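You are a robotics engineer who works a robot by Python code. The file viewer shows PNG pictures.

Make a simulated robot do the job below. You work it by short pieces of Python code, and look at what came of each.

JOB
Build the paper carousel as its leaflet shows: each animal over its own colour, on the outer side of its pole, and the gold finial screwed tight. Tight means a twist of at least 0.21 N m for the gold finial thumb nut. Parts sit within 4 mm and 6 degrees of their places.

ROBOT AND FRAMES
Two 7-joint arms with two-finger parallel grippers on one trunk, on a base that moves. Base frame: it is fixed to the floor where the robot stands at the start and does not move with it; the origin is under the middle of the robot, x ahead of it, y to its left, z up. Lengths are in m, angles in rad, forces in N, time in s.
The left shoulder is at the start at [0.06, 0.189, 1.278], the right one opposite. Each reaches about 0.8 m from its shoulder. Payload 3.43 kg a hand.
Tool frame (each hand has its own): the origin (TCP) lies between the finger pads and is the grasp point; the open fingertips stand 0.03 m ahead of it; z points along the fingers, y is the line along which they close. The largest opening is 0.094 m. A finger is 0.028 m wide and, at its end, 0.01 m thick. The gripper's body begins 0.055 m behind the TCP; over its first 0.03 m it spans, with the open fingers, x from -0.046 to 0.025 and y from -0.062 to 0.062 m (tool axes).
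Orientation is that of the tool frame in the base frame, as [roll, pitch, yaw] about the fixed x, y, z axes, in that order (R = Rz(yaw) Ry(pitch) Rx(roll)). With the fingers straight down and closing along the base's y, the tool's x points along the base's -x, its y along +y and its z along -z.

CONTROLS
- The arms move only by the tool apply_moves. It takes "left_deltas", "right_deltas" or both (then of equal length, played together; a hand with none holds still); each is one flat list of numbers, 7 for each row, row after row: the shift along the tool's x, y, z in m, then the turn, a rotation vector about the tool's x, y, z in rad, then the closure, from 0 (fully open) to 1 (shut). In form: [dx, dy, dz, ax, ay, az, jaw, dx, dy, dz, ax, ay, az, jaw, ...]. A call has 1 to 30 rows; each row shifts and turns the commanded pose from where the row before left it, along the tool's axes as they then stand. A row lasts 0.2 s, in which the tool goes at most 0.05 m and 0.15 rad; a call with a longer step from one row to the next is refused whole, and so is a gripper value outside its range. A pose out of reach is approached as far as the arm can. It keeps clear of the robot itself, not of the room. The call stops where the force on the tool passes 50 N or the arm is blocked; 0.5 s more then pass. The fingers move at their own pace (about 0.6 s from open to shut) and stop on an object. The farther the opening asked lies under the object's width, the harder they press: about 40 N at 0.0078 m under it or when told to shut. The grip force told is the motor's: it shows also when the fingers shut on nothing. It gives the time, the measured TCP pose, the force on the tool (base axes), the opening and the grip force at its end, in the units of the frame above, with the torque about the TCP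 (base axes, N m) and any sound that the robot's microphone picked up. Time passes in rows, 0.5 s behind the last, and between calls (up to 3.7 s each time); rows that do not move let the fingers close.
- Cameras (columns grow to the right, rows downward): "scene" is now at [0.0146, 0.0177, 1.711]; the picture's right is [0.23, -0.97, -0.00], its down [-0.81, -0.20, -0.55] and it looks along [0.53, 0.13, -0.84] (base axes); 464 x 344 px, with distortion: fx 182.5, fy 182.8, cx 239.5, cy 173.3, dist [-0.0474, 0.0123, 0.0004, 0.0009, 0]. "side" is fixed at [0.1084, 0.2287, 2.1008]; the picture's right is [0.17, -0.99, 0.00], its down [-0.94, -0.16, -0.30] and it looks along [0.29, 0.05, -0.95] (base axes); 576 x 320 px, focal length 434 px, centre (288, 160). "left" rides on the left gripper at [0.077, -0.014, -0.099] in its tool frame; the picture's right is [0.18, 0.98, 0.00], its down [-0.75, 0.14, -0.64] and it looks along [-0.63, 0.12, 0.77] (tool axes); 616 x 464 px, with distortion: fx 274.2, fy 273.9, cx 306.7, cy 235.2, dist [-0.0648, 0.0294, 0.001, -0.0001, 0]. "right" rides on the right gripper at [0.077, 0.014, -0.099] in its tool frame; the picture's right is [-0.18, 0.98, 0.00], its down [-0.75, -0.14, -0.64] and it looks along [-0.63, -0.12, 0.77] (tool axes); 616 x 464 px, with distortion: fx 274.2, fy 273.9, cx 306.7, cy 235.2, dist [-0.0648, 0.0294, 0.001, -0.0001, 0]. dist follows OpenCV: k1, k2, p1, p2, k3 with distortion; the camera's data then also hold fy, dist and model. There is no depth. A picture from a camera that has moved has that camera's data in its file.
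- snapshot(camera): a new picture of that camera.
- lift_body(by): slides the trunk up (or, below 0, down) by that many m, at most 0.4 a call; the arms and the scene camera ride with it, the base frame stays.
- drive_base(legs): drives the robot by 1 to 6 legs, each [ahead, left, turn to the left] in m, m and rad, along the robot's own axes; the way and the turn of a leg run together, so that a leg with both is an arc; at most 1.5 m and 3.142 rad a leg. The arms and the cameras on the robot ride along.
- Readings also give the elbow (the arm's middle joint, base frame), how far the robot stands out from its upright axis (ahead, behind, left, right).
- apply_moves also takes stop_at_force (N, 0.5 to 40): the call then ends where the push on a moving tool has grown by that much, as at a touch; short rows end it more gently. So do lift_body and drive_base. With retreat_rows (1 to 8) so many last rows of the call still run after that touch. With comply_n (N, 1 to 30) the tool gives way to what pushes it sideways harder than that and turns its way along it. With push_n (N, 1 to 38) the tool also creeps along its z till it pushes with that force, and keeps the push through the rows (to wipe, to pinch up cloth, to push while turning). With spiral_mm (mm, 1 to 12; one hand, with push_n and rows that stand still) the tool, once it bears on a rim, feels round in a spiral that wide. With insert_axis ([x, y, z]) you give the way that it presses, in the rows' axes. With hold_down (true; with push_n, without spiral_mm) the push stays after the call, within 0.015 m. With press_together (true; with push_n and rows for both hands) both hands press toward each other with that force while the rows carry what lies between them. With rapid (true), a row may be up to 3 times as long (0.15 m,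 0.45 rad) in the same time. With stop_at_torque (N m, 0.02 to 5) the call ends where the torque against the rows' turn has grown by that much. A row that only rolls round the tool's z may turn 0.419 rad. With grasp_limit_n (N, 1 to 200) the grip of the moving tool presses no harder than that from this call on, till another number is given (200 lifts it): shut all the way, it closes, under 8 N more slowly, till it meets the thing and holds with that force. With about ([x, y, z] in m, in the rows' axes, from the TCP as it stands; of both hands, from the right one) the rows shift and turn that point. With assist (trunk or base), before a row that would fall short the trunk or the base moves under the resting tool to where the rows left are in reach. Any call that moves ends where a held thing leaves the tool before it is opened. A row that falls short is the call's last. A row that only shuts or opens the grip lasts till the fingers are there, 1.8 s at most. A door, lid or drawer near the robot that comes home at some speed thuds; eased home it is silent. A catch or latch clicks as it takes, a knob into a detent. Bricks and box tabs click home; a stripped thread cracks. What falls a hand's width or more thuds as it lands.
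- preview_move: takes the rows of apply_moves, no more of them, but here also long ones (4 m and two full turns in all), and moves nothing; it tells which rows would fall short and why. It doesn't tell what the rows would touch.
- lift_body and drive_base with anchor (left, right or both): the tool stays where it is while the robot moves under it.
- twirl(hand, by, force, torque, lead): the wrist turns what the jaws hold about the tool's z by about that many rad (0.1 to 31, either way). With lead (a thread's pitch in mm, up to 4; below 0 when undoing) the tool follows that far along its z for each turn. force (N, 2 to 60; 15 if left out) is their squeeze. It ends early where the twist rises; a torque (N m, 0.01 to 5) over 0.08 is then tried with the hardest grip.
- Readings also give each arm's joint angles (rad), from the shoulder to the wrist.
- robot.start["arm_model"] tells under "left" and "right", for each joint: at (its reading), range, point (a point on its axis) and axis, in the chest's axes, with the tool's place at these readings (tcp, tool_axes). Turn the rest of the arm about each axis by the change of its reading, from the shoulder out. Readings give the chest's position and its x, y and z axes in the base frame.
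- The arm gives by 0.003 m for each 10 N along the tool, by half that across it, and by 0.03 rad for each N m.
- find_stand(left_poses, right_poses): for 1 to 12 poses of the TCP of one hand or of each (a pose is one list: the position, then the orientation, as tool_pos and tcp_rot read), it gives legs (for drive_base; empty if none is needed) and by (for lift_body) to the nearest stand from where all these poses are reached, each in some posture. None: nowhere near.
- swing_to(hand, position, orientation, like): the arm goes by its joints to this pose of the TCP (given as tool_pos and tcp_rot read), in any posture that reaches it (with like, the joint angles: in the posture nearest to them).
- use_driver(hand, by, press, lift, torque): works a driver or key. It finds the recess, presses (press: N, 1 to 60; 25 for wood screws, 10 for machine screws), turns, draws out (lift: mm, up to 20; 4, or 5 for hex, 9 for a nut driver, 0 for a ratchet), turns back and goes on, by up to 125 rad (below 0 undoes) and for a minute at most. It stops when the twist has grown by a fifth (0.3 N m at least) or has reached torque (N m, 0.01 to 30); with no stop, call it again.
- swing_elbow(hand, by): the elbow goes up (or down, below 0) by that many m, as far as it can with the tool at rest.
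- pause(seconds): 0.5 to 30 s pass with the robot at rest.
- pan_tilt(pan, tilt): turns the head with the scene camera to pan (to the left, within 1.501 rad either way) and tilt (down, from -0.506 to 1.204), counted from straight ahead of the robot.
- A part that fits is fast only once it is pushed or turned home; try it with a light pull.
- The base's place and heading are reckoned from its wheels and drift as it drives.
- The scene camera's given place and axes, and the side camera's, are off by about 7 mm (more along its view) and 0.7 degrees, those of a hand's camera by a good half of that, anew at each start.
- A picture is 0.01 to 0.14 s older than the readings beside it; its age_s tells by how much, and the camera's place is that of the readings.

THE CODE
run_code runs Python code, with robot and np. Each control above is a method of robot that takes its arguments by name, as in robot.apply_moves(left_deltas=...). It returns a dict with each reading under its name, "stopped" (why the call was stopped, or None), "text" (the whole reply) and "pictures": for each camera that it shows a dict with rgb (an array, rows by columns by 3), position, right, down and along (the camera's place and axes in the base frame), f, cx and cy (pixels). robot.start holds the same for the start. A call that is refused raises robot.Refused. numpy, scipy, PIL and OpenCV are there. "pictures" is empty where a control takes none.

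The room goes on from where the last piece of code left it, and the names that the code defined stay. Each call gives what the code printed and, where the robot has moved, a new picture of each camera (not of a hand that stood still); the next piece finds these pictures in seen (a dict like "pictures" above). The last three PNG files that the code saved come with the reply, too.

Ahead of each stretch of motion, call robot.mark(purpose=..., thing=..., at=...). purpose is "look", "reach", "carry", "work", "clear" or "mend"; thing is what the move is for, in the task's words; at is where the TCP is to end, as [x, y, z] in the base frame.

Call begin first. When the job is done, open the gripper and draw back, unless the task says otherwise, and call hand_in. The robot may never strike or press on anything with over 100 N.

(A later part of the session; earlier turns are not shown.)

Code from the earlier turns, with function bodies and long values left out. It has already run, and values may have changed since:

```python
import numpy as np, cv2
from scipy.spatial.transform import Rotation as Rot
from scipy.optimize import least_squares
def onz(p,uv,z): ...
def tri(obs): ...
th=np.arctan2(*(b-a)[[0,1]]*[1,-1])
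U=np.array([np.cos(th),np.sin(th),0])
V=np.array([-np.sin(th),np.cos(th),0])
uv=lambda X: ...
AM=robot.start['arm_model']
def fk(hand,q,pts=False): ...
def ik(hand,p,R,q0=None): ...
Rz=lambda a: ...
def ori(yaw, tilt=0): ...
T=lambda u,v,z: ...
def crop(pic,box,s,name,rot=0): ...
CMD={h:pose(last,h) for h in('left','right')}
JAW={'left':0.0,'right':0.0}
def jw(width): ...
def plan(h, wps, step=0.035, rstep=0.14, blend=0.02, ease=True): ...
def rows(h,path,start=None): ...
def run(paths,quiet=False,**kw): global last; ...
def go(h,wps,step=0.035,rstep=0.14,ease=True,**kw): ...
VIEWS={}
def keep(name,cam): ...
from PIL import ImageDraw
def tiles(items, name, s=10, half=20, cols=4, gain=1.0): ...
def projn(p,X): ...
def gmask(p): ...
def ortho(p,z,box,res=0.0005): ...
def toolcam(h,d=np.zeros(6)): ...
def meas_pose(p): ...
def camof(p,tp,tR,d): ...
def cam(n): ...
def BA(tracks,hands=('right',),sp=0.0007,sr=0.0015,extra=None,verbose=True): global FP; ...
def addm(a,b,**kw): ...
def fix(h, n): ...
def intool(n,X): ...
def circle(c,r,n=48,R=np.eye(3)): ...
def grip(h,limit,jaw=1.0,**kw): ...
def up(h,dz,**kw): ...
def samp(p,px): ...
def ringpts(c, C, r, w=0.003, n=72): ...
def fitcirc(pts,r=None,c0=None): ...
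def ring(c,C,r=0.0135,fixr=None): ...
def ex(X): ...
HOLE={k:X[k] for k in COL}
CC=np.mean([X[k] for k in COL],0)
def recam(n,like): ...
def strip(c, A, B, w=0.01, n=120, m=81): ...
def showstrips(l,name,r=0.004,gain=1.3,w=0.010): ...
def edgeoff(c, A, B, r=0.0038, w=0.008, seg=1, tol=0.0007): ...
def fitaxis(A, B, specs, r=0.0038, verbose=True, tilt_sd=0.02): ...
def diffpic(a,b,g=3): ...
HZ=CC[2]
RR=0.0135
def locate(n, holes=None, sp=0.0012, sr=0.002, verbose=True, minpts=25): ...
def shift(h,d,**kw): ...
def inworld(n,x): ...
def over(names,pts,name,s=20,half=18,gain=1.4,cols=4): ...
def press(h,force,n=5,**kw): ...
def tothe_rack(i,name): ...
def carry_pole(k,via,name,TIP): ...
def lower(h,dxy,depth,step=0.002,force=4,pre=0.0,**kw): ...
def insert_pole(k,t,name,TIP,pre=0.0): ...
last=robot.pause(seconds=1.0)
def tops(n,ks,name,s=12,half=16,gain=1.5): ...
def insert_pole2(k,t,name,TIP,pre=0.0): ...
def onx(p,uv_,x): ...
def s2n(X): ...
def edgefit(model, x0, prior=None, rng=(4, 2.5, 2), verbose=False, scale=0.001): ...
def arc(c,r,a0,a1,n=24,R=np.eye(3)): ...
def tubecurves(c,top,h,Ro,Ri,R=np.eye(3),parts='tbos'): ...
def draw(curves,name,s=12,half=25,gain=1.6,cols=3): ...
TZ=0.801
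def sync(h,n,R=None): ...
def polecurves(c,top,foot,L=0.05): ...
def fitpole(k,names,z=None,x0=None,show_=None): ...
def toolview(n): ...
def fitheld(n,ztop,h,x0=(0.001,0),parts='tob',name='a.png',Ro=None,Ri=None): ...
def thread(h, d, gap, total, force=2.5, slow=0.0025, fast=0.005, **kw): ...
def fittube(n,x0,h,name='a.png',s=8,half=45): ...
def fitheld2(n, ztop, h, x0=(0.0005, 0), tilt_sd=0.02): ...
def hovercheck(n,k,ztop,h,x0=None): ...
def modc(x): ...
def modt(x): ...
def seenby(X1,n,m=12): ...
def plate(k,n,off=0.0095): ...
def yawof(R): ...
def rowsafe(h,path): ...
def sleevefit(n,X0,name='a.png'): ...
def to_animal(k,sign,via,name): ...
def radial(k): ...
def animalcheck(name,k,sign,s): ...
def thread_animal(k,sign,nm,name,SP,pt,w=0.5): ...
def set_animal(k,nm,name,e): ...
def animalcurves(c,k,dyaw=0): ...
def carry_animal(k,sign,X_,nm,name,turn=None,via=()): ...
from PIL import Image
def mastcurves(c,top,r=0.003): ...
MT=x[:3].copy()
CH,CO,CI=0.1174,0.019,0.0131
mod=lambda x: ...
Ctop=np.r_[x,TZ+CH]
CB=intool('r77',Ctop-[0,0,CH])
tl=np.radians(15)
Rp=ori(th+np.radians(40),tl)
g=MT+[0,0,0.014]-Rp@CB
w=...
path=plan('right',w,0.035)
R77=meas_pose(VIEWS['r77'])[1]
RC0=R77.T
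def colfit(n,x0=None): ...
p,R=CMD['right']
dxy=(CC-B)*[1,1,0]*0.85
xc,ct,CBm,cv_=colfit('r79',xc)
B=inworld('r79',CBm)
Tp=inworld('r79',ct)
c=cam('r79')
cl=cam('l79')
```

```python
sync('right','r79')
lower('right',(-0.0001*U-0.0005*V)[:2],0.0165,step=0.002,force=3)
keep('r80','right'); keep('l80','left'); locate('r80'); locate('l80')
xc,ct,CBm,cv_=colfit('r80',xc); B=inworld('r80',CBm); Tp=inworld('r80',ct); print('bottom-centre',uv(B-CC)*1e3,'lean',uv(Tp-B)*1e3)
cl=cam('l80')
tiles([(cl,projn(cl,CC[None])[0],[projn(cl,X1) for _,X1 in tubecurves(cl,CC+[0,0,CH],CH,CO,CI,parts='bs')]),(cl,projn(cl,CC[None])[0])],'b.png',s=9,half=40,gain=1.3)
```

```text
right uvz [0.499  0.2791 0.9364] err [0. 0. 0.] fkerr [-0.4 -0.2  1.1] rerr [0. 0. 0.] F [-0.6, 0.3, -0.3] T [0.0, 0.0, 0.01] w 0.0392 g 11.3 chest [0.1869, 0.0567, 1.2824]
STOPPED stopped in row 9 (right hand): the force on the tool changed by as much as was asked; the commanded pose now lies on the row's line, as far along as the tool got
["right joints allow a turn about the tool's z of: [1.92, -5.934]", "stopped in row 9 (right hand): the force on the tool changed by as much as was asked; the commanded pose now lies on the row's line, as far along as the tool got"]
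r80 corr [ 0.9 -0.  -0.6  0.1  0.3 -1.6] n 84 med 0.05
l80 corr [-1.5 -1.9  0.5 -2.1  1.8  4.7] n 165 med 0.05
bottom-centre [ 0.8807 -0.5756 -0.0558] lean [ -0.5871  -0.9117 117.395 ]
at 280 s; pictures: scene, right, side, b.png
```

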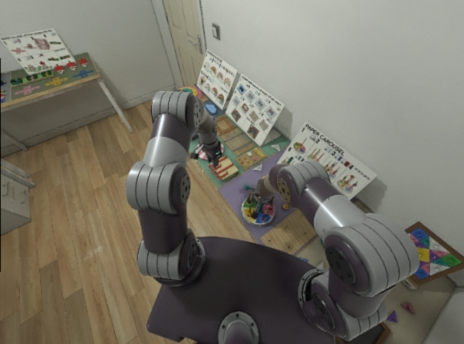

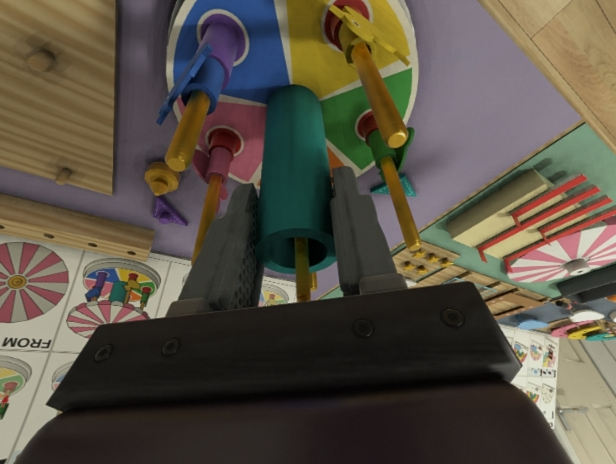

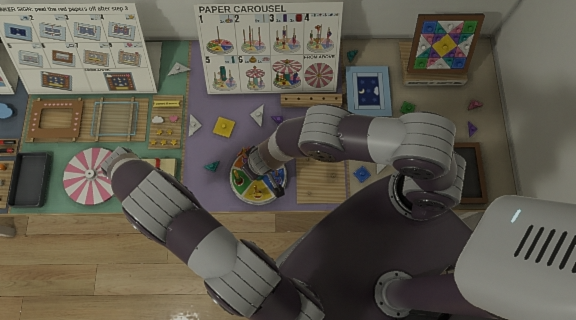

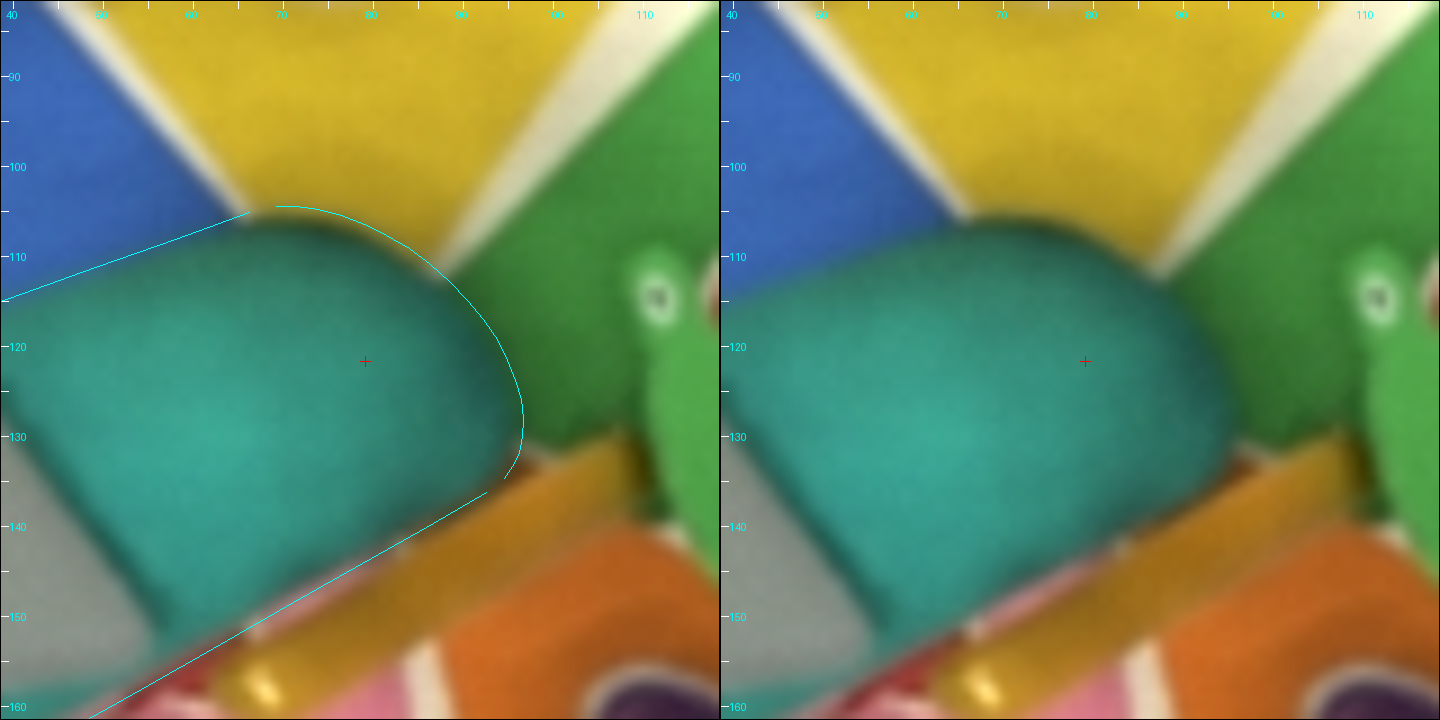

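```python
def pl(p,R): return list(map(float,p))+list(map(float,Rot.from_matrix(R).as_euler('xyz')))
a=np.radians(143); hold=CC+0.074*(np.cos(a)*U+np.sin(a)*V); Rh=ori(th+a-np.pi,np.radians(46)); hold=hold-0.028*Rh[:,2]
LP=[pl(T(0.54,0.82,0.84),ori(th+0.3)),pl(T(0.5,0.28,1.04),ori(th-0.5)),pl(T(0.5,0.28,0.97),ori(th-0.5)),pl(hold,Rh),pl(hold-0.08*Rh[:,2],Rh)]
RP=[pl(T(0.65,0.2,0.83),ori(th+0.3)),pl(T(0.5,0.28,1.0),ori(th+0.3)),pl(T(0.5,0.28,1.05),ori(th+0.3))]
r=robot.find_stand(left_poses=LP,right_poses=RP); print(r['text'])
```

```text
legs: None
by: None
at 280 s; pictures: scene, side
```

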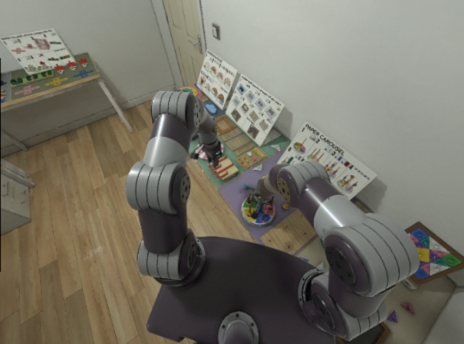

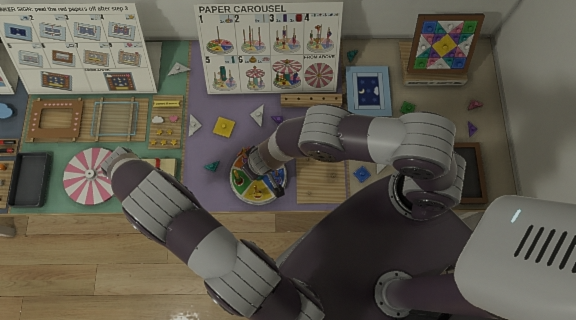

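```python
print(np.round(AM['left']['range'],2)); print(np.round(AM['right']['range'],2)); print(np.round(fk('left',np.array(last['left_joint angles']),True)[2],3))
def chestframe(u,v,hd,z=1.282): return T(u,v,z),Rz(th+hd)
def reach(h,st,p,R,q0=None):
    o,C=chestframe(*st); q,e=ik(h,C.T@(p-o),C.T@R,q0); lo,hi=np.array(AM[h]['range']).T
    return q,e,np.minimum(q-lo,hi-q).min()
def holdpose(adeg,t,r=0.074):
    a=np.radians(adeg); R=ori(th+a-np.pi,np.radians(t)); return CC+r*(np.cos(a)*U+np.sin(a)*V)-0.028*R[:,2],R
for st in [(0.17,0.30,0.05),(0.10,0.36,0.0),(0.08,0.40,-0.1),(0.12,0.42,-0.2)]:
    print(st)
    for nm,h,p_,R_ in [('canopy','left',T(0.52,0.79,0.84),ori(th+0.3)),('place','left',T(0.5,0.28,1.02),ori(th-0.5)),('hold143','left',*holdpose(143,46)),('hold71','left',*holdpose(71,46)),('finial','right',T(0.624,0.208,0.83),ori(th+0.2)),('screw','right',T(0.5,0.28,1.0),ori(th+0.2))]:
        q,e,m=reach(h,st,p_,R_,np.array(last[h+'_joint angles'])); print('  ',nm,np.round(q,2),round(e,4),round(m,2))
```

```text
[[-2.25  2.25]
 [-0.31  2.71]
 [-0.45  1.66]
 [ 0.03  2.57]
 [-2.86  2.86]
 [-2.01  0.96]
 [-3.    3.  ]]
[[-2.25  2.25]
 [-0.31  2.71]
 [-0.45  1.66]
 [ 0.03  2.57]
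 [-2.86  2.86]
 [-2.01  0.96]
 [-3.    3.  ]]
[[ 0.059  0.189 -0.1  ]
 [ 0.059  0.189  0.001]
 [ 0.147  0.202  0.131]
 [ 0.302  0.227  0.173]
 [ 0.381  0.239  0.124]
 [ 0.489  0.256 -0.024]
 [ 0.489  0.256 -0.094]]
(0.17, 0.3, 0.05)
   canopy [ 0.73  1.18  0.53  1.08 -0.    0.35 -0.48] 0.0 0.61
   place [-0.7   0.44  0.67  1.68  0.    0.36  0.14] 0.0 0.6
   hold143 [-0.67  0.91  1.45  1.29 -0.02 -1.31 -0.01] 0.0 0.2
   hold71 [ 0.    1.1   1.01  0.77  0.99  0.92 -2.84] 0.0 0.04
   finial [-0.19  1.    0.98  0.79  0.    0.38  0.04] 0.0 0.58
   screw [-0.51  0.11  1.22  1.44  0.    0.37  0.36] 0.0 0.42
(0.1, 0.36, 0.0)
   canopy [ 0.59  1.21  0.5   1.05 -0.    0.39 -0.29] 0.0 0.57
   place [-0.67  0.67  0.52  1.38  0.    0.57  0.17] 0.0 0.39
   hold143 [-0.68  0.93  1.24  1.26  0.03 -1.1   0.01] 0.0 0.42
   hold71 [-0.09  1.34  0.64  0.77  1.02  0.96 -2.67] 0.0 0.0
   finial [-0.08  1.27  0.67  0.61 -0.    0.59 -0.12] 0.0 0.37
   screw [-0.31  0.25  1.15  1.25  0.    0.48  0.11] 0.0 0.48
(0.08, 0.4, -0.1)
   canopy [ 0.62  1.16  0.55  1.1  -0.    0.33 -0.22] 0.0 0.63
   place [-0.62  0.74  0.47  1.29  0.    0.64  0.22] 0.0 0.32
   hold143 [-0.69  0.95  1.19  1.23  0.12 -1.03  0.04] 0.0 0.47
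   hold71 [-0.07  1.33  0.71  0.65  1.05  0.96 -2.59] 0.0 0.0
   finial [-0.1   1.48  0.42  0.5  -0.    0.74 -0.2 ] 0.0 0.22
   screw [-0.29  0.35  1.09  1.15  0.    0.55 -0.01] 0.0 0.41
(0.12, 0.42, -0.2)
   canopy [ 0.77  1.02  0.7   1.26 -0.    0.16 -0.27] 0.0 0.8
   place [-0.63  0.64  0.54  1.42  0.    0.54  0.33] 0.0 0.42
   hold143 [-0.86  0.92  1.28  1.24  0.33 -1.07  0.13] 0.0 0.38
   hold71 [-0.02  1.12  1.06  0.63  1.17  0.89 -2.71] 0.0 0.07
   finial [-0.17  1.36  0.57  0.56  0.    0.66 -0.23] 0.0 0.3
   screw [-0.36  0.27  1.14  1.23  0.    0.5  -0.04] 0.0 0.46
at 280 s; pictures: none, as the robot has not moved
```

```python
xyh=last['robot x, y, heading']; o0=np.array([xyh[0],xyh[1],0]); C0=Rz(xyh[2])
def asif(st,p,R):
    o,C=chestframe(*st,0); return o0+C0@C.T@(p-o),C0@C.T@R
for st in [(0.12,0.35,0.0),(0.17,0.30,0.05)]:
    print(st)
    hp,hR=holdpose(143,46)
    for nm,h,p_,R_ in [('canopy','left',T(0.53,0.81,0.84),ori(th+0.3)),('place','left',T(0.5,0.28,1.04),ori(th-0.5)),('hold143','left',hp,hR),('prehold','left',hp-0.05*hR[:,2],hR),('prehold2','left',hp+[0,0,0.03]-0.06*hR[:,2]*[1,1,0],hR),('finial','right',T(0.64,0.2,0.83),ori(th+0.2)),('screw','right',T(0.5,0.28,1.04),ori(th+0.2))]:
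        r=robot.find_stand(**{h+'_poses':[pl(*asif(st,p_,R_))]}); print('  ',nm,r['text'].replace('\n',' '))
```

```text
(0.12, 0.35, 0.0)
   canopy legs: [] by: -0.1
   place legs: [[-0.075, 0.0, 0.0]] by: -0.1
   hold143 legs: [] by: 0.0
   prehold legs: [[-0.075, 0.0, 0.0]] by: 0.0
   prehold2 legs: [[-0.075, 0.0, 0.0]] by: 0.0
   finial legs: [[0.075, 0.0, 0.0]] by: 0.0
   screw legs: [] by: 0.0
(0.17, 0.3, 0.05)
   canopy legs: [] by: -0.1
   place legs: [[0.0, -0.15, 0.0]] by: 0.0
   hold143 legs: [[0.075, 0.0, 0.0]] by: 0.0
   prehold legs: [[-0.075, 0.0, 0.0]] by: 0.0
   prehold2 legs: [[-0.075, 0.0, 0.0]] by: 0.0
   finial legs: [] by: 0.0
   screw legs: [] by: 0.0
at 280 s; pictures: scene, side
```

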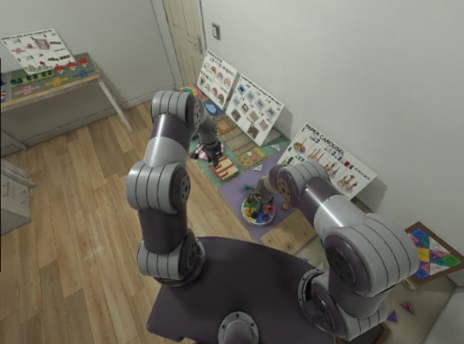

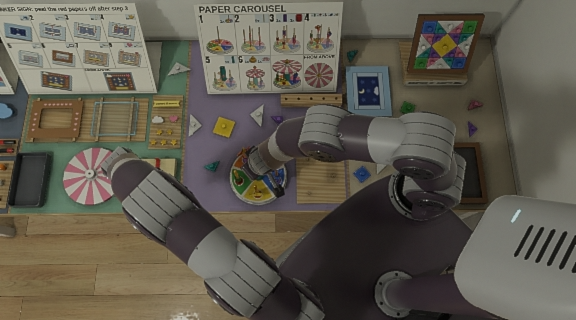

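```python
def seqpreview(st,t=46,ad=143,yl=-0.45):
    hp,hR=holdpose(ad,t); zz=hR[:,2]
    L=[(T(0.52,0.79,0.92),ori(th+0.3)),(T(0.53,0.80,0.835),ori(th+0.3)),(T(0.52,0.78,0.93),ori(th+0.3)),(T(0.5,0.5,1.04),ori(th)),(T(0.5,0.28,1.04),ori(th+yl)),(T(0.5,0.28,0.97),ori(th+yl)),(T(0.5,0.28,1.03),ori(th+yl)),(T(0.40,0.40,1.02),ori(th-0.6,0.2)),(hp-0.07*zz+[0,0,0.02],hR),(hp,hR),(hp,hR),(hp,hR),(hp,hR)]
    Rr=[(T(0.63,0.2,0.92),ori(th+0.2)),(T(0.63,0.2,0.835),ori(th+0.2)),(T(0.63,0.12,0.95),ori(th+0.2))]+[(T(0.60,0.06,1.02),ori(th+0.2))]*7+[(T(0.5,0.28,1.04),ori(th+0.2)),(T(0.5,0.28,1.0),ori(th+0.2)),(T(0.5,0.28,1.0),ori(th+0.2))]
    pL=[(CMD['left'][0],CMD['left'][1],0.5)]+[(*asif(st,*w_),0.5) for w_ in L]
    pR=[(CMD['right'][0]+[0,0,0.12],CMD['right'][1],0.5)]+[(*asif(st,*w_),0.5) for w_ in Rr]
    return robot.preview_move(left_deltas=rows('left',pL),right_deltas=rows('right',pR))['text']
for st in [(0.12,0.35,0.0),(0.17,0.30,0.05),(0.13,0.32,0.15),(0.09,0.33,0.1)]: print(st,seqpreview(st))
```

```text
(0.12, 0.35, 0.0) left hand would fall short: row 10, 11 (row 10: the arm would meet the robot's body; short by 0.105 m and 0.593 rad; another posture of the arm reaches the last pose; with assist the robot looks for a place from which the rows are in reach)
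(0.17, 0.3, 0.05) left hand would fall short: row 9, 10, 11, 12, 13, 14 (row 9: the arm would meet the robot's body; short by 0.061 m and 0.105 rad; no clear posture reaches the last pose from here; it does with the base 0.1 m ahead and 0.0 to the left; it does with the tool turned by [-0.175, -0.035, -0.192] rad about the base axes; with assist the robot looks for a place from which the rows are in reach)
(0.13, 0.32, 0.15) left hand would fall short: row 10, 11, 12, 13, 14 (row 10: the arm would meet the robot's body; short by 0.054 m and 0.297 rad; another posture of the arm reaches the last pose; with assist the robot looks for a place from which the rows are in reach)
(0.09, 0.33, 0.1) left hand would fall short: row 10, 11, 12, 13, 14 (row 10: joint 2, 3 at its end (1 is at the shoulder); short by 0.086 m and 0.489 rad; another posture of the arm reaches the last pose; with assist the robot looks for a place from which the rows are in reach)
at 280 s; pictures: scene, side
```

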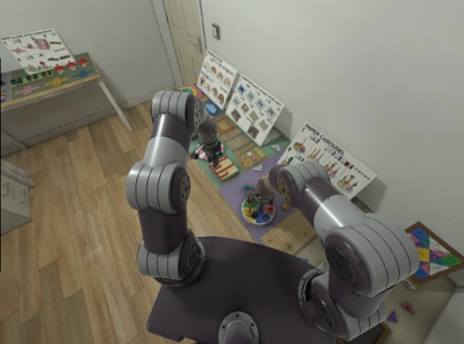

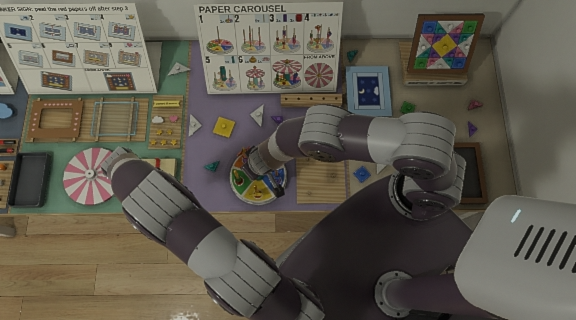

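```python
def holdpose(adeg,t,r=0.074,frm=None):
    a=np.radians(adeg); R=ori(th+np.radians(adeg if frm is None else frm)-np.pi,np.radians(t)); return CC+r*(np.cos(a)*U+np.sin(a)*V)-0.028*R[:,2],R
def seqpreview(st,t=46,ad=143,frm=None,yl=-0.45,mid=(0.44,0.42,1.0)):
    hp,hR=holdpose(ad,t,frm=frm); zz=hR[:,2]
    L=[(T(0.52,0.79,0.92),ori(th+0.3)),(T(0.53,0.80,0.835),ori(th+0.3)),(T(0.52,0.78,0.93),ori(th+0.3)),(T(0.5,0.5,1.04),ori(th)),(T(0.5,0.28,1.04),ori(th+yl)),(T(0.5,0.28,0.97),ori(th+yl)),(T(0.5,0.28,1.03),ori(th+yl)),(T(*mid),ori(th-0.7,0.35)),(hp-0.04*zz+[0,0,0.02],hR),(hp,hR),(hp,hR),(hp,hR),(hp,hR)]
    Rr=[(T(0.50,0.06,1.02),ori(th+0.0))]*10+[(T(0.5,0.28,1.04),ori(th+0.2)),(T(0.5,0.28,1.0),ori(th+0.2)),(T(0.5,0.28,1.0),ori(th+0.2))]
    pL=[(CMD['left'][0],CMD['left'][1],0.5)]+[(*asif(st,*w_),0.5) for w_ in L]
    pR=[(CMD['right'][0]+[0,0,0.12],CMD['right'][1],0.5)]+[(*asif(st,*w_),0.5) for w_ in Rr]
    return robot.preview_move(left_deltas=rows('left',pL),right_deltas=rows('right',pR))['text'][:150]
for st in [(0.12,0.35,0.0),(0.08,0.33,0.0),(0.05,0.35,0.0),(0.08,0.40,-0.15),(0.10,0.42,-0.3),(0.05,0.30,0.1)]:
    for kw in [dict(),dict(ad=140,frm=125),dict(ad=64,frm=92,t=50,mid=(0.5,0.44,1.0))]:
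        print(st,kw,seqpreview(st,**kw))
```

```text
(0.12, 0.35, 0.0) {} left hand would fall short: row 10, 11 (row 10: the arm would meet the robot's body; short by 0.045 m and 0.157 rad; another posture of the arm reache
(0.12, 0.35, 0.0) {'ad': 140, 'frm': 125} every row is in reach
(0.12, 0.35, 0.0) {'ad': 64, 'frm': 92, 't': 50, 'mid': (0.5, 0.44, 1.0)} every row is in reach
(0.08, 0.33, 0.0) {} left hand would fall short: row 10, 11, 12, 13, 14 (row 10: joint 3, 7 at its end (1 is at the shoulder); short by 0.076 m and 0.279 rad; another post
(0.08, 0.33, 0.0) {'ad': 140, 'frm': 125} left hand would fall short: row 10, 11, 12, 13, 14 (row 10: joint 3, 7 at its end (1 is at the shoulder); short by 0.051 m and 0.209 rad; another post
(0.08, 0.33, 0.0) {'ad': 64, 'frm': 92, 't': 50, 'mid': (0.5, 0.44, 1.0)} every row is in reach
(0.05, 0.35, 0.0) {} left hand would fall short: row 10, 11, 12, 13, 14 (row 10: joint 3, 7 at its end (1 is at the shoulder); short by 0.063 m and 0.227 rad; another post
(0.05, 0.35, 0.0) {'ad': 140, 'frm': 125} left hand would fall short: row 10, 11, 12 (row 10: joint 3, 7 at its end (1 is at the shoulder); short by 0.027 m and 0.122 rad; another posture of t
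(0.05, 0.35, 0.0) {'ad': 64, 'frm': 92, 't': 50, 'mid': (0.5, 0.44, 1.0)} every row is in reach
(0.08, 0.4, -0.15) {} every row is in reach
(0.08, 0.4, -0.15) {'ad': 140, 'frm': 125} every row is in reach
(0.08, 0.4, -0.15) {'ad': 64, 'frm': 92, 't': 50, 'mid': (0.5, 0.44, 1.0)} every row is in reach
(0.1, 0.42, -0.3) {} left hand would fall short: row 10, 11 (row 10: the arm would meet the robot's body; short by 0.044 m and 0.157 rad; another posture of the arm reache
(0.1, 0.42, -0.3) {'ad': 140, 'frm': 125} every row is in reach
(0.1, 0.42, -0.3) {'ad': 64, 'frm': 92, 't': 50, 'mid': (0.5, 0.44, 1.0)} every row is in reach
(0.05, 0.3, 0.1) {} left hand would fall short: row 10, 11, 12, 13, 14 (row 10: joint 3, 7 at its end (1 is at the shoulder); short by 0.05 m and 0.192 rad; another postu
(0.05, 0.3, 0.1) {'ad': 140, 'frm': 125} left hand would fall short: row 10 (row 10: joint 3, 7 at its end (1 is at the shoulder); short by 0.011 m and 0.052 rad; another posture of the arm r
(0.05, 0.3, 0.1) {'ad': 64, 'frm': 92, 't': 50, 'mid': (0.5, 0.44, 1.0)} every row is in reach
at 280 s; pictures: scene, side
```

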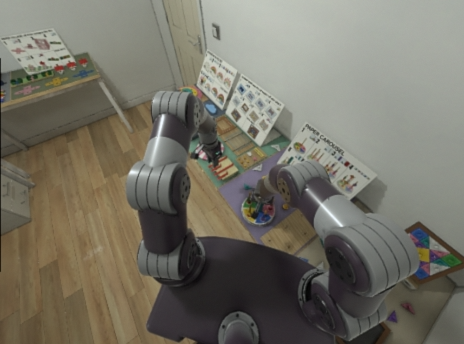

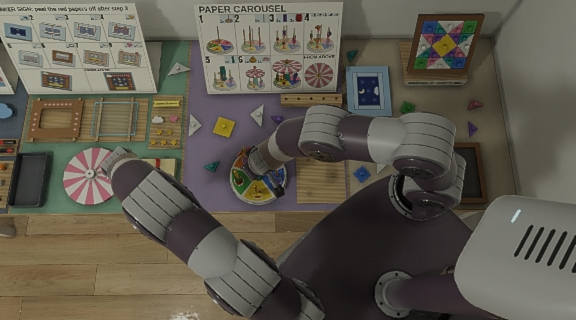

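```python
F0=T(0.624,0.208,0.812); fn=['r72','r74','r75','r80','r73','r78']
tiles([(cam(n),projn(cam(n),F0[None])[0]) for n in fn[1:]]+[(cam('r79'),projn(cam('r79'),F0[None])[0])],'a.png',s=9,half=28,cols=3,gain=1.7)
tiles([(cam('r72'),(168,45))],'b.png',s=10,half=55,gain=1.7)
```

```text
at 280 s; pictures: a.png, b.png
```

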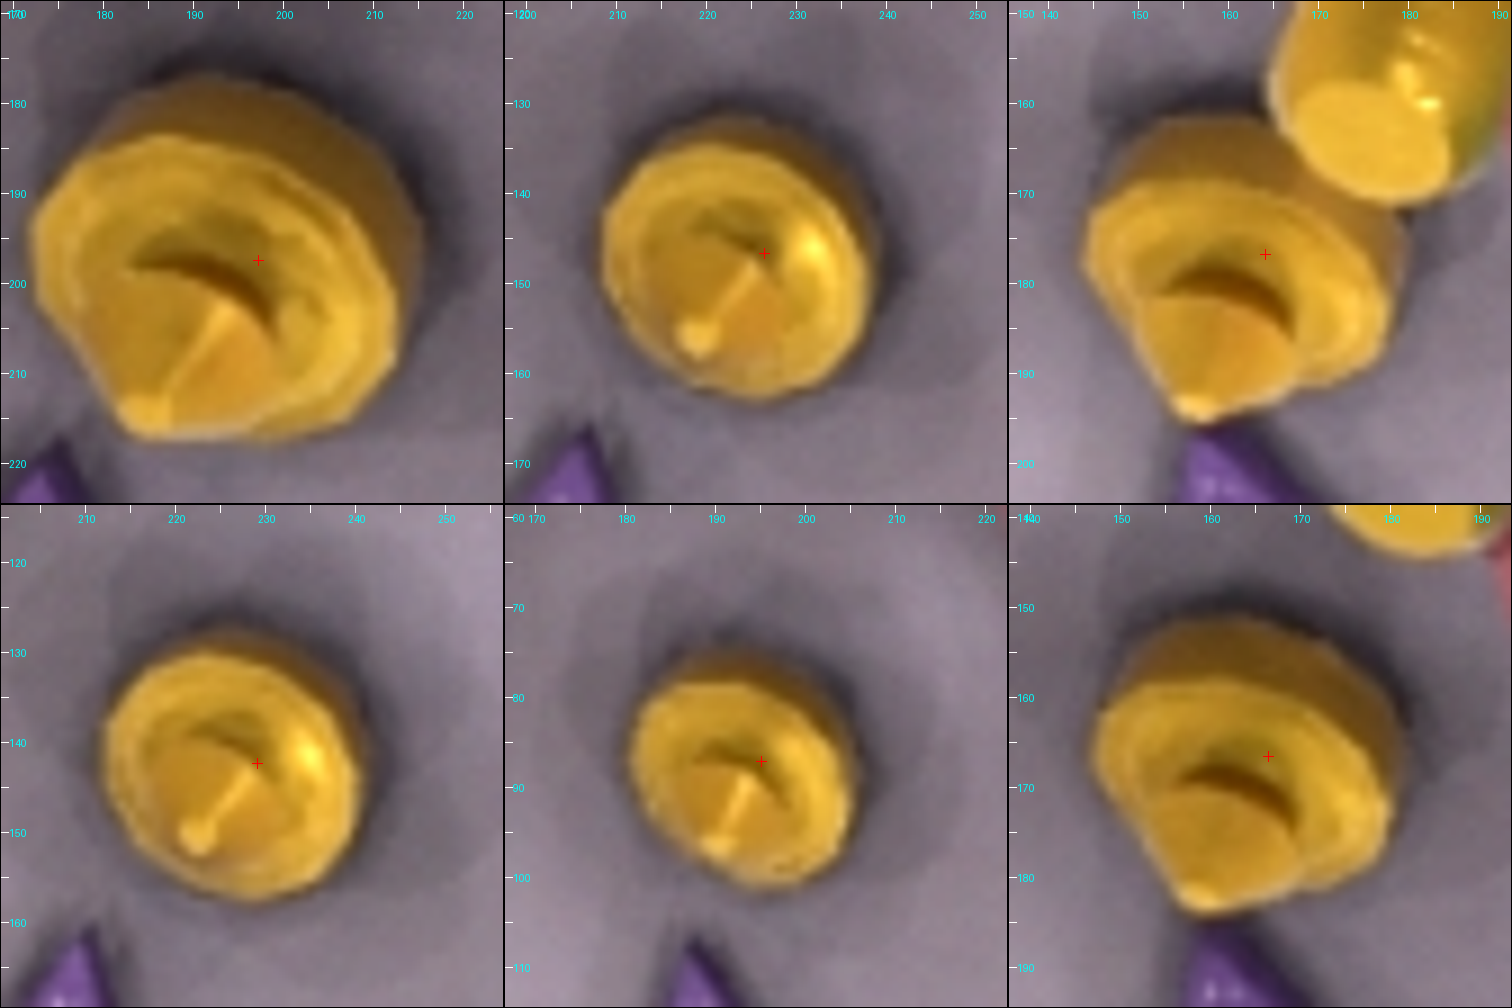

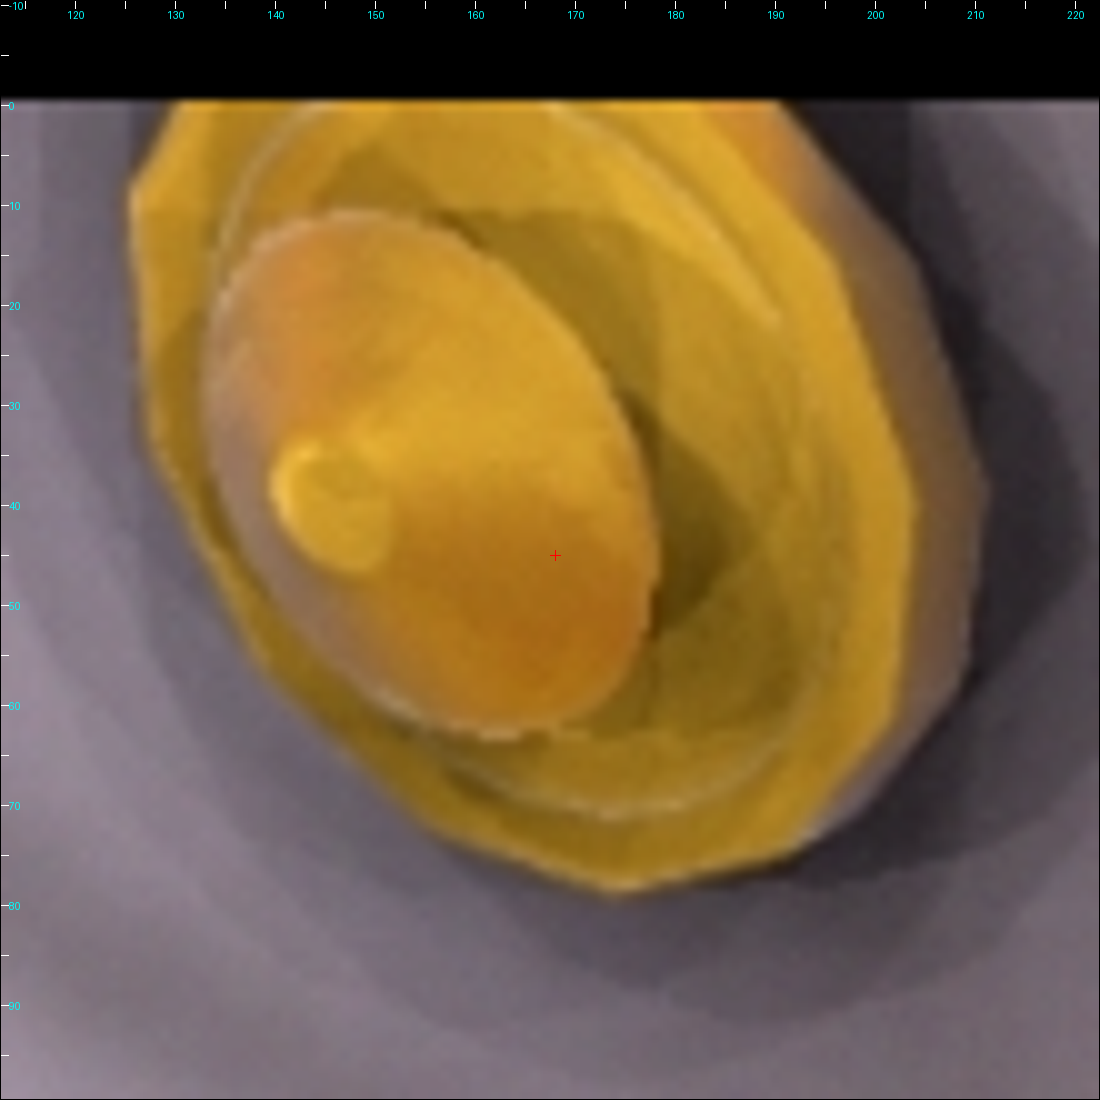

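```python
tipo=[('r72',(145.6,40.3)),('r74',(184.3,214.6)),('r75',(218.7,156)),('r80',(156.2,193.8)),('r73',(222.2,150.2)),('r78',(190,96.3)),('r79',(158.8,182.3))]
Xt,res=tri([(cam(n),np.array(q)) for n,q in tipo]); print(uv(Xt),Xt[2]-TZ,res)
c=cam('r72'); vt=[(125.3,9),(127.3,34),(139,57),(155,72.5),(174,79),(191.5,74.5),(201.5,61.5),(204,40),(196,16.5)]
vb=[(209.3,56.5),(211.5,38),(204,15.5)]
for z in (0.009,0.010,0.011,0.012):
    Q=np.array([onz(c,q,TZ+z) for q in vt]); s=least_squares(lambda x:np.linalg.norm(Q[:,:2]-x[:2],axis=1)-x[2],np.r_[Xt[:2],0.014]); ang=np.degrees(np.arctan2(*(Q[:,:2]-s.x[:2]).T[::-1])-th)
    print(z,uv(np.r_[s.x[:2],0]),s.x[2],np.round(ang%30,1))
print([uv(onz(c,q,TZ)) for q in vb],[uv(onz(c,q,TZ+0.011)) for q in vt[-3:]])
def poly(c0,r,a0,n=12,m=4,R=np.eye(3)):
    a=a0+np.arange(n+1)*2*np.pi/n; Vx=r*np.c_[np.cos(a),np.sin(a),0*a]
    return np.array(c0)+np.vstack([np.linspace(Vx[i],Vx[i+1],m,endpoint=False) for i in range(n)]+[Vx[:1]])@R.T
def fincurves(c,x):
    b=np.r_[x[:2],x[2]]; d=c['position']-b; a=np.arctan2(d[1],d[0])
    return [(c,arc(b+[0,0,x[3]],x[4]*0.978,a-2.2,a+2.2,40)),(c,arc(b,x[4]*0.978,a-1.2,a+1.2,20)),(c,arc(b+[0,0,x[5]],x[6],a-1.0,a+1.0,16))]
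fc=[cam(n) for n in ['r74','r75','r80','r73','r79']]
mod=lambda x:sum([fincurves(c,x) for c in fc],[])
x=edgefit(mod,np.r_[Xt[:2],TZ,0.011,0.0145,0.021,0.0075],rng=(2.5,2,1.5),prior=lambda x:[(x[2]-TZ)/0.0005]); print(uv(x[:3]),x[3:]); FIN=x
draw(mod(x)+fincurves(cam('r72'),x),'a.png',s=7,half=36,cols=3)
```

```text
[0.6274 0.2065 0.8314] 0.03035917475654093 [[0.3, 2.7], [0.2, -0.5], [0.0, -0.1], [0.3, -0.2], [-0.3, 0.7], [0.2, 0.1], [0.3, 0.1]]
0.009 [0.626  0.2074 0.    ] 0.015588877748891151 [13.4 13.9 14.4 13.  13.2 14.9 12.6 13.2 12.4]
0.01 [0.6264 0.2074 0.    ] 0.015474171617506824 [13.4 13.9 14.4 13.  13.2 14.9 12.6 13.2 12.4]
0.011 [0.6269 0.2074 0.    ] 0.015359464905078418 [13.4 13.9 14.4 13.  13.2 14.9 12.6 13.2 12.4]
0.012 [0.6273 0.2073 0.    ] 0.015244759358036937 [13.4 13.9 14.4 13.  13.2 14.9 12.6 13.2 12.4]
[array([0.6377, 0.1966, 0.801 ]), array([0.6416, 0.2029, 0.801 ]), array([0.6418, 0.2109, 0.801 ])] [array([0.6372, 0.1961, 0.812 ]), array([0.6416, 0.2029, 0.812 ]), array([0.6418, 0.2107, 0.812 ])]
[0.6273 0.2066 0.8046] [0.0098 0.0151 0.0191 0.008 ]
at 280 s; pictures: a.png
```

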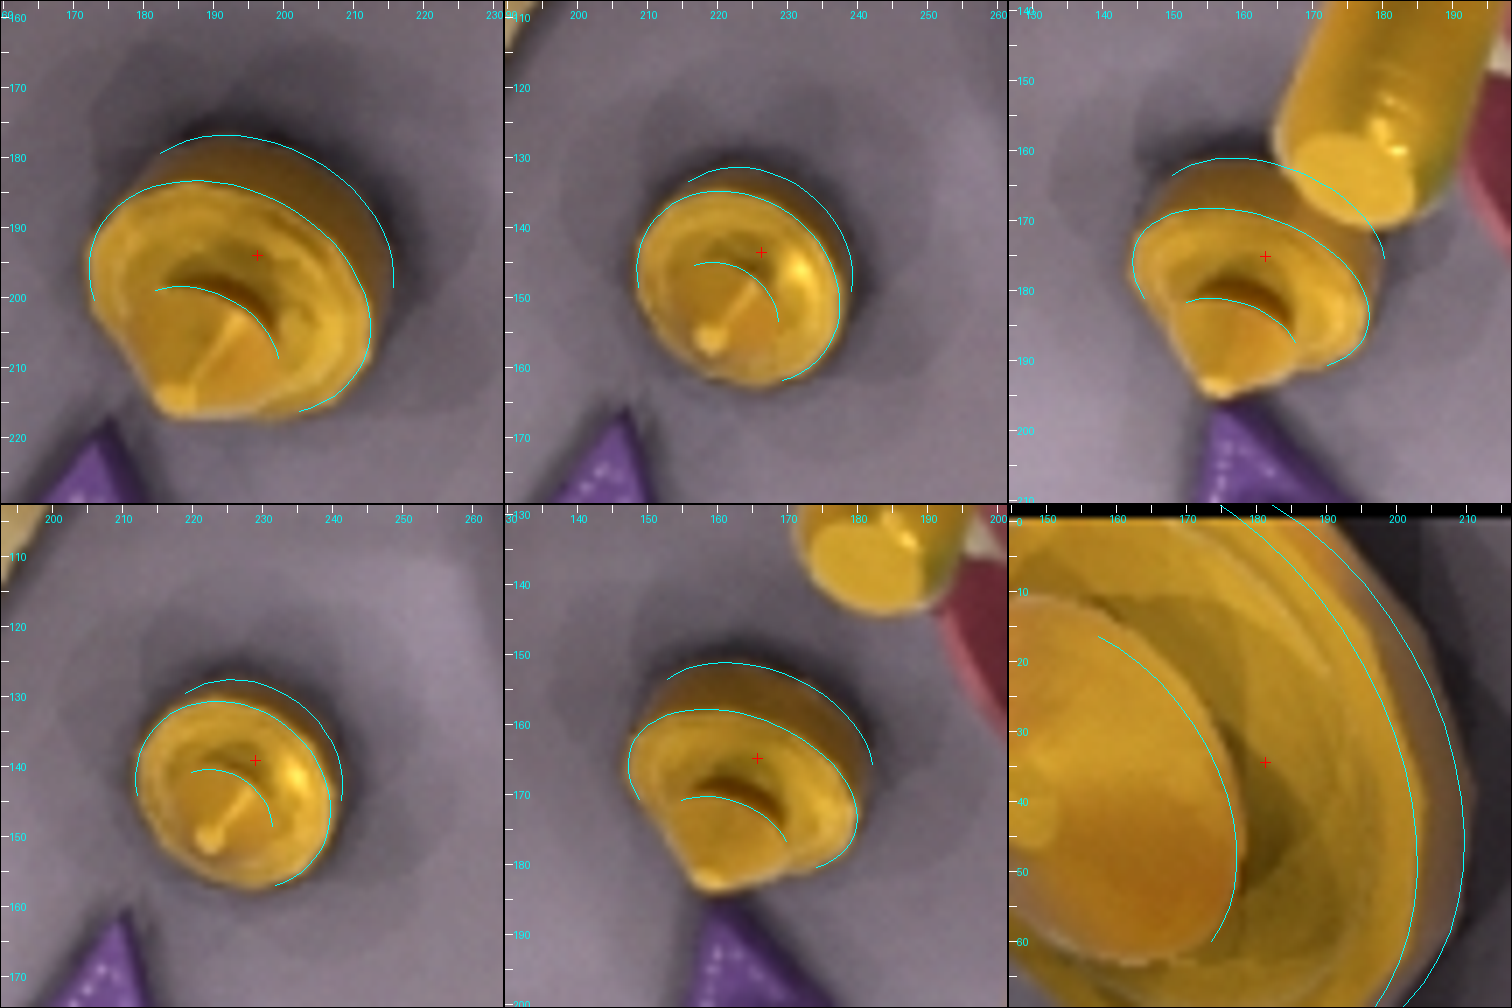

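```python
import cv2
def topview(n,u0,v0,half,z,s=5000):
    c=cam(n) if isinstance(n,str) else n; N=int(2*half*s); uu,vv=np.meshgrid(u0+half-np.arange(N)/s,v0+half-np.arange(N)/s,indexing='ij')
    X=uu.reshape(-1,1)*U+vv.reshape(-1,1)*V+[0,0,z]; q=projn(c,X).reshape(N,N,2).astype(np.float32)
    im=cv2.remap(np.ascontiguousarray(c['rgb']),q[...,0],q[...,1],cv2.INTER_CUBIC)
    return Image.fromarray(np.clip(im*1.5,0,255).astype(np.uint8)),lambda X:((v0+half-X@V)*s,(u0+half-X@U)*s)
Fc=np.r_[FIN[:2],0]
out=Image.new('RGB',(1600,800))
for i,n in enumerate(['r75','r72']):
    im,f_=topview(n,0.627,0.2066,0.08,0.801); d_=ImageDraw.Draw(im)
    for yw,col in((28.4,'cyan'),(58.4,'red')):
        R_=ori(th+np.radians(yw))
        for s_ in(1,-1): d_.line([f_(Fc+R_@[a_,s_*b_,0]) for a_,b_ in[(-.014,.021),(.014,.021),(.014,.031),(-.014,.031),(-.014,.021)]],fill=col)
    out.paste(im,(800*i,0))
out.save('a.png')
```

```text
at 280 s; pictures: a.png
```

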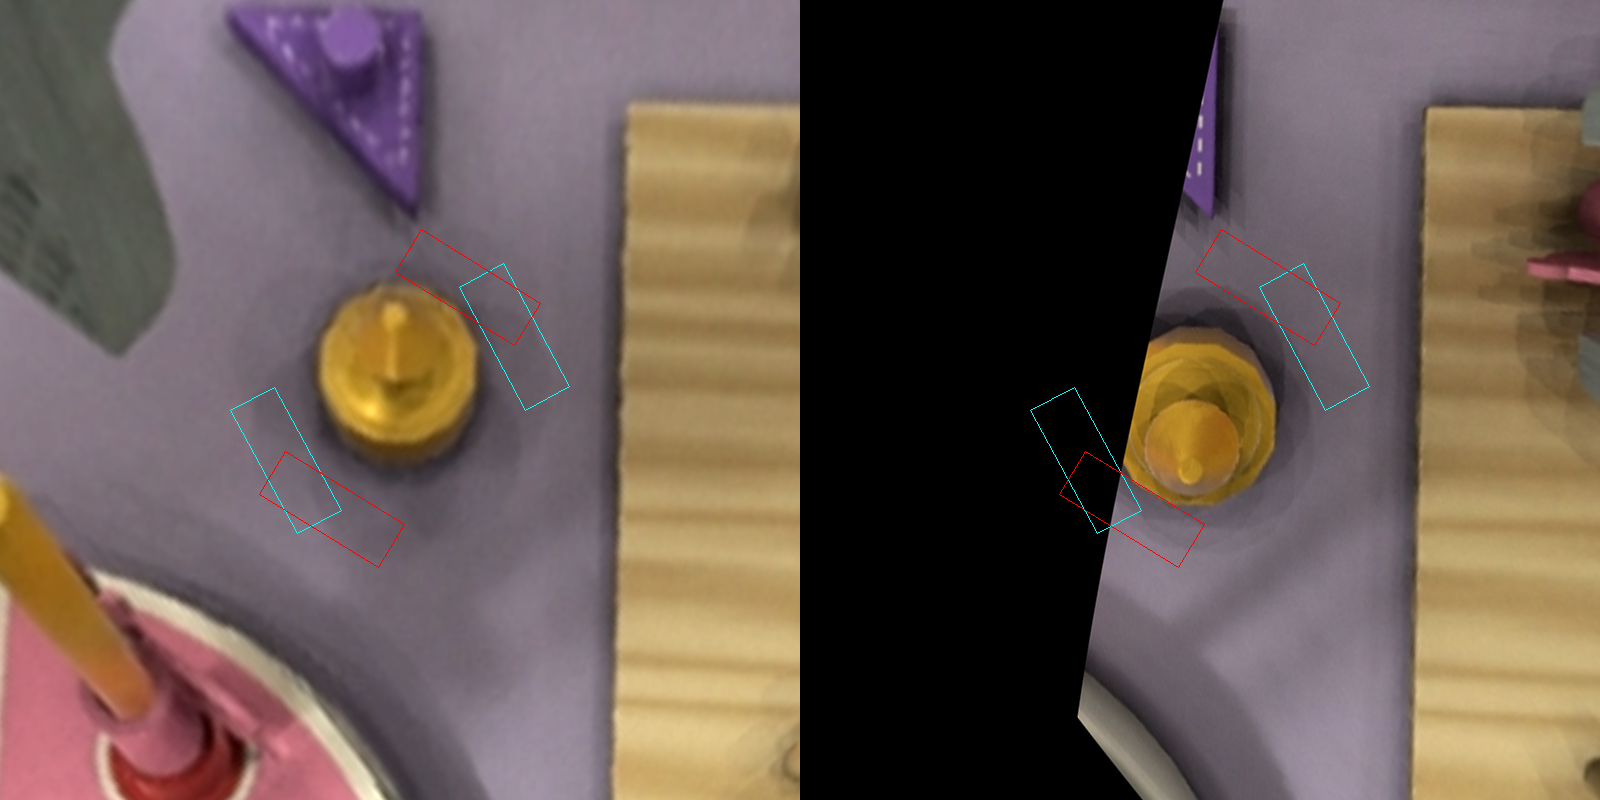

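```python
sync('right','r80'); p,R=CMD['right']
Rf=ori(th+np.radians(28.4)); gF=np.r_[FIN[:2],0.8352]
path1=[(p,R,jw(0.05))]
robot.mark(purpose='clear',thing='teal column',at=(p+[0,0,0.085]).tolist())
run({'right':path1},quiet=True)
path=plan('right',[(p+[0,0,0.06],R),(p+[0,0,0.085]+0.012*U-0.006*V,R),(T(0.58,0.235,1.015),ori(th+0.56,0.1),jw(0.045)),(gF+[0,0,0.125],Rf,jw(0.042)),(gF+[0,0,0.028],Rf)],0.03)
if rowsafe('right',path):
    robot.mark(purpose='reach',thing='gold finial',at=gF.tolist())
    run({'right':path}); keep('r81','right'); keep('l81','left'); locate('l81')
    c=cam('r81'); mod=lambda x:fincurves(c,np.r_[x,FIN[2:]])
    x=edgefit(mod,FIN[:2],rng=(5,3,2)); F81=np.r_[x,FIN[2]]; print(uv(F81),intool('r81',F81))
    tiles([(c,projn(c,F81[None])[0],[projn(c,X1) for _,X1 in mod(x)]+[projn(c,poly(F81+[0,0,FIN[3]],FIN[4],th+np.radians(13.4)))]),(c,projn(c,F81[None])[0])],'a.png',s=9,half=42,gain=1.6)
```

```text
right uvz [0.6275 0.2055 0.8617] err [ 0.5 -1.1 -1.5] fkerr [-1.4 -2.4  0.2] rerr [-0.003  0.003  0.001] F [0.0, -0.9, 0.0] T [0.0, 0.02, 0.0] w 0.042 g 0.1 chest [0.1874, 0.0564, 1.2837]
["right joints allow a turn about the tool's z of: [2.618, -3.316]"]
l81 corr [-1.1 -1.7 -0.1 -1.9  0.8  3.8] n 127 med 0.04
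[0.627  0.2071 0.8046] [-0.0013  0.0011  0.0576]
at 283 s; pictures: scene, right, side, a.png
```

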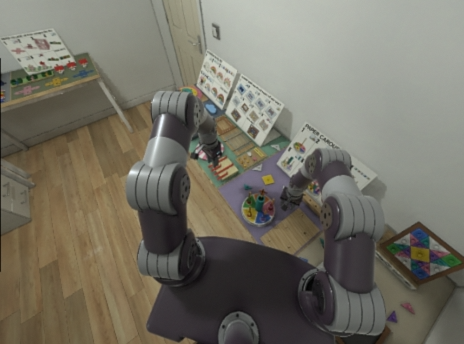

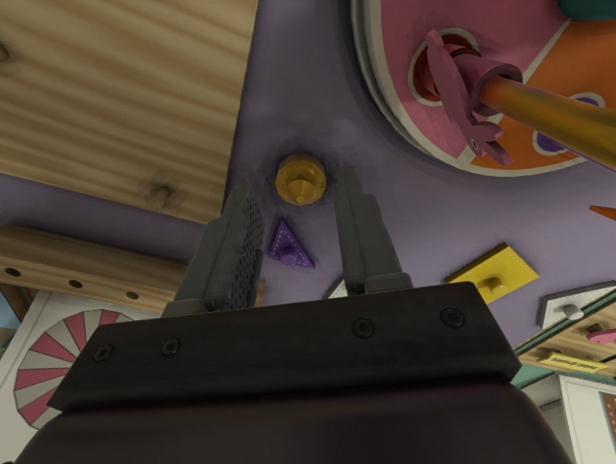

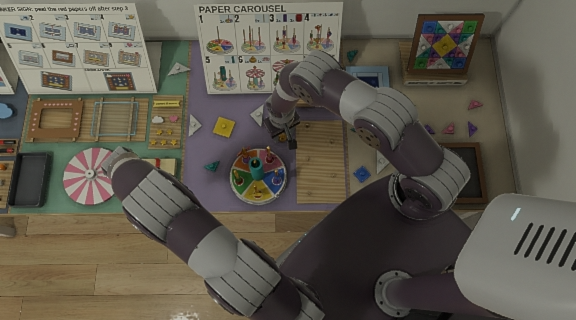

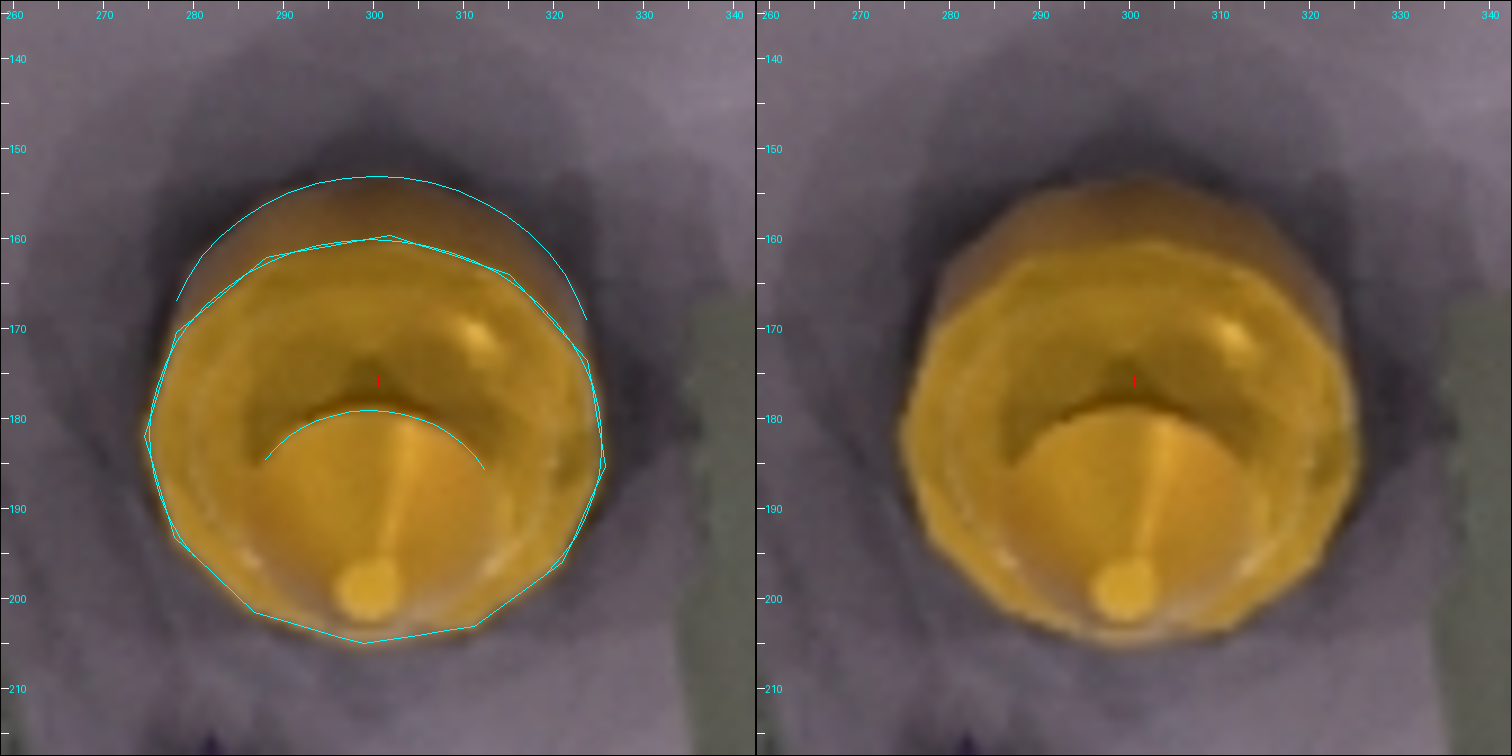

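```python
sync('right','r81'); p,R=CMD['right']; d_=(F81-p)*0.85
run({'right':[(np.r_[p[:2]+d_[:2],z],R,JAW['right']) for z in np.linspace(p[2],0.8342,7)[1:]]},stop_at_force=4)
keep('r82','right'); c=cam('r82')
mod=lambda x:fincurves(c,np.r_[x,FIN[2:]])
x=edgefit(mod,F81[:2],rng=(5,3,2)); F82=np.r_[x,FIN[2]]; print(uv(F82),intool('r82',F82))
tiles([(c,projn(c,F82[None])[0],[projn(c,X1) for _,X1 in mod(x)]+[projn(c,poly(F82+[0,0,FIN[3]],FIN[4],th+np.radians(13.4)))])],'a.png',s=8,half=70,gain=1.6)
```

```text
right uvz [0.6291 0.2087 0.8349] err [1.8 2.2 0.7] fkerr [-0.1 -0.5  1.8] rerr [-0.002  0.001  0.001] F [0.1, 0.5, -0.3] T [-0.02, 0.0, -0.02] w 0.042 g 0.1 chest [0.1874, 0.0564, 1.2837]
["right joints allow a turn about the tool's z of: [2.618, -3.316]"]
[0.628  0.207  0.8046] [ 0.0007 -0.0003  0.0304]
at 285 s; pictures: scene, right, side, a.png
```

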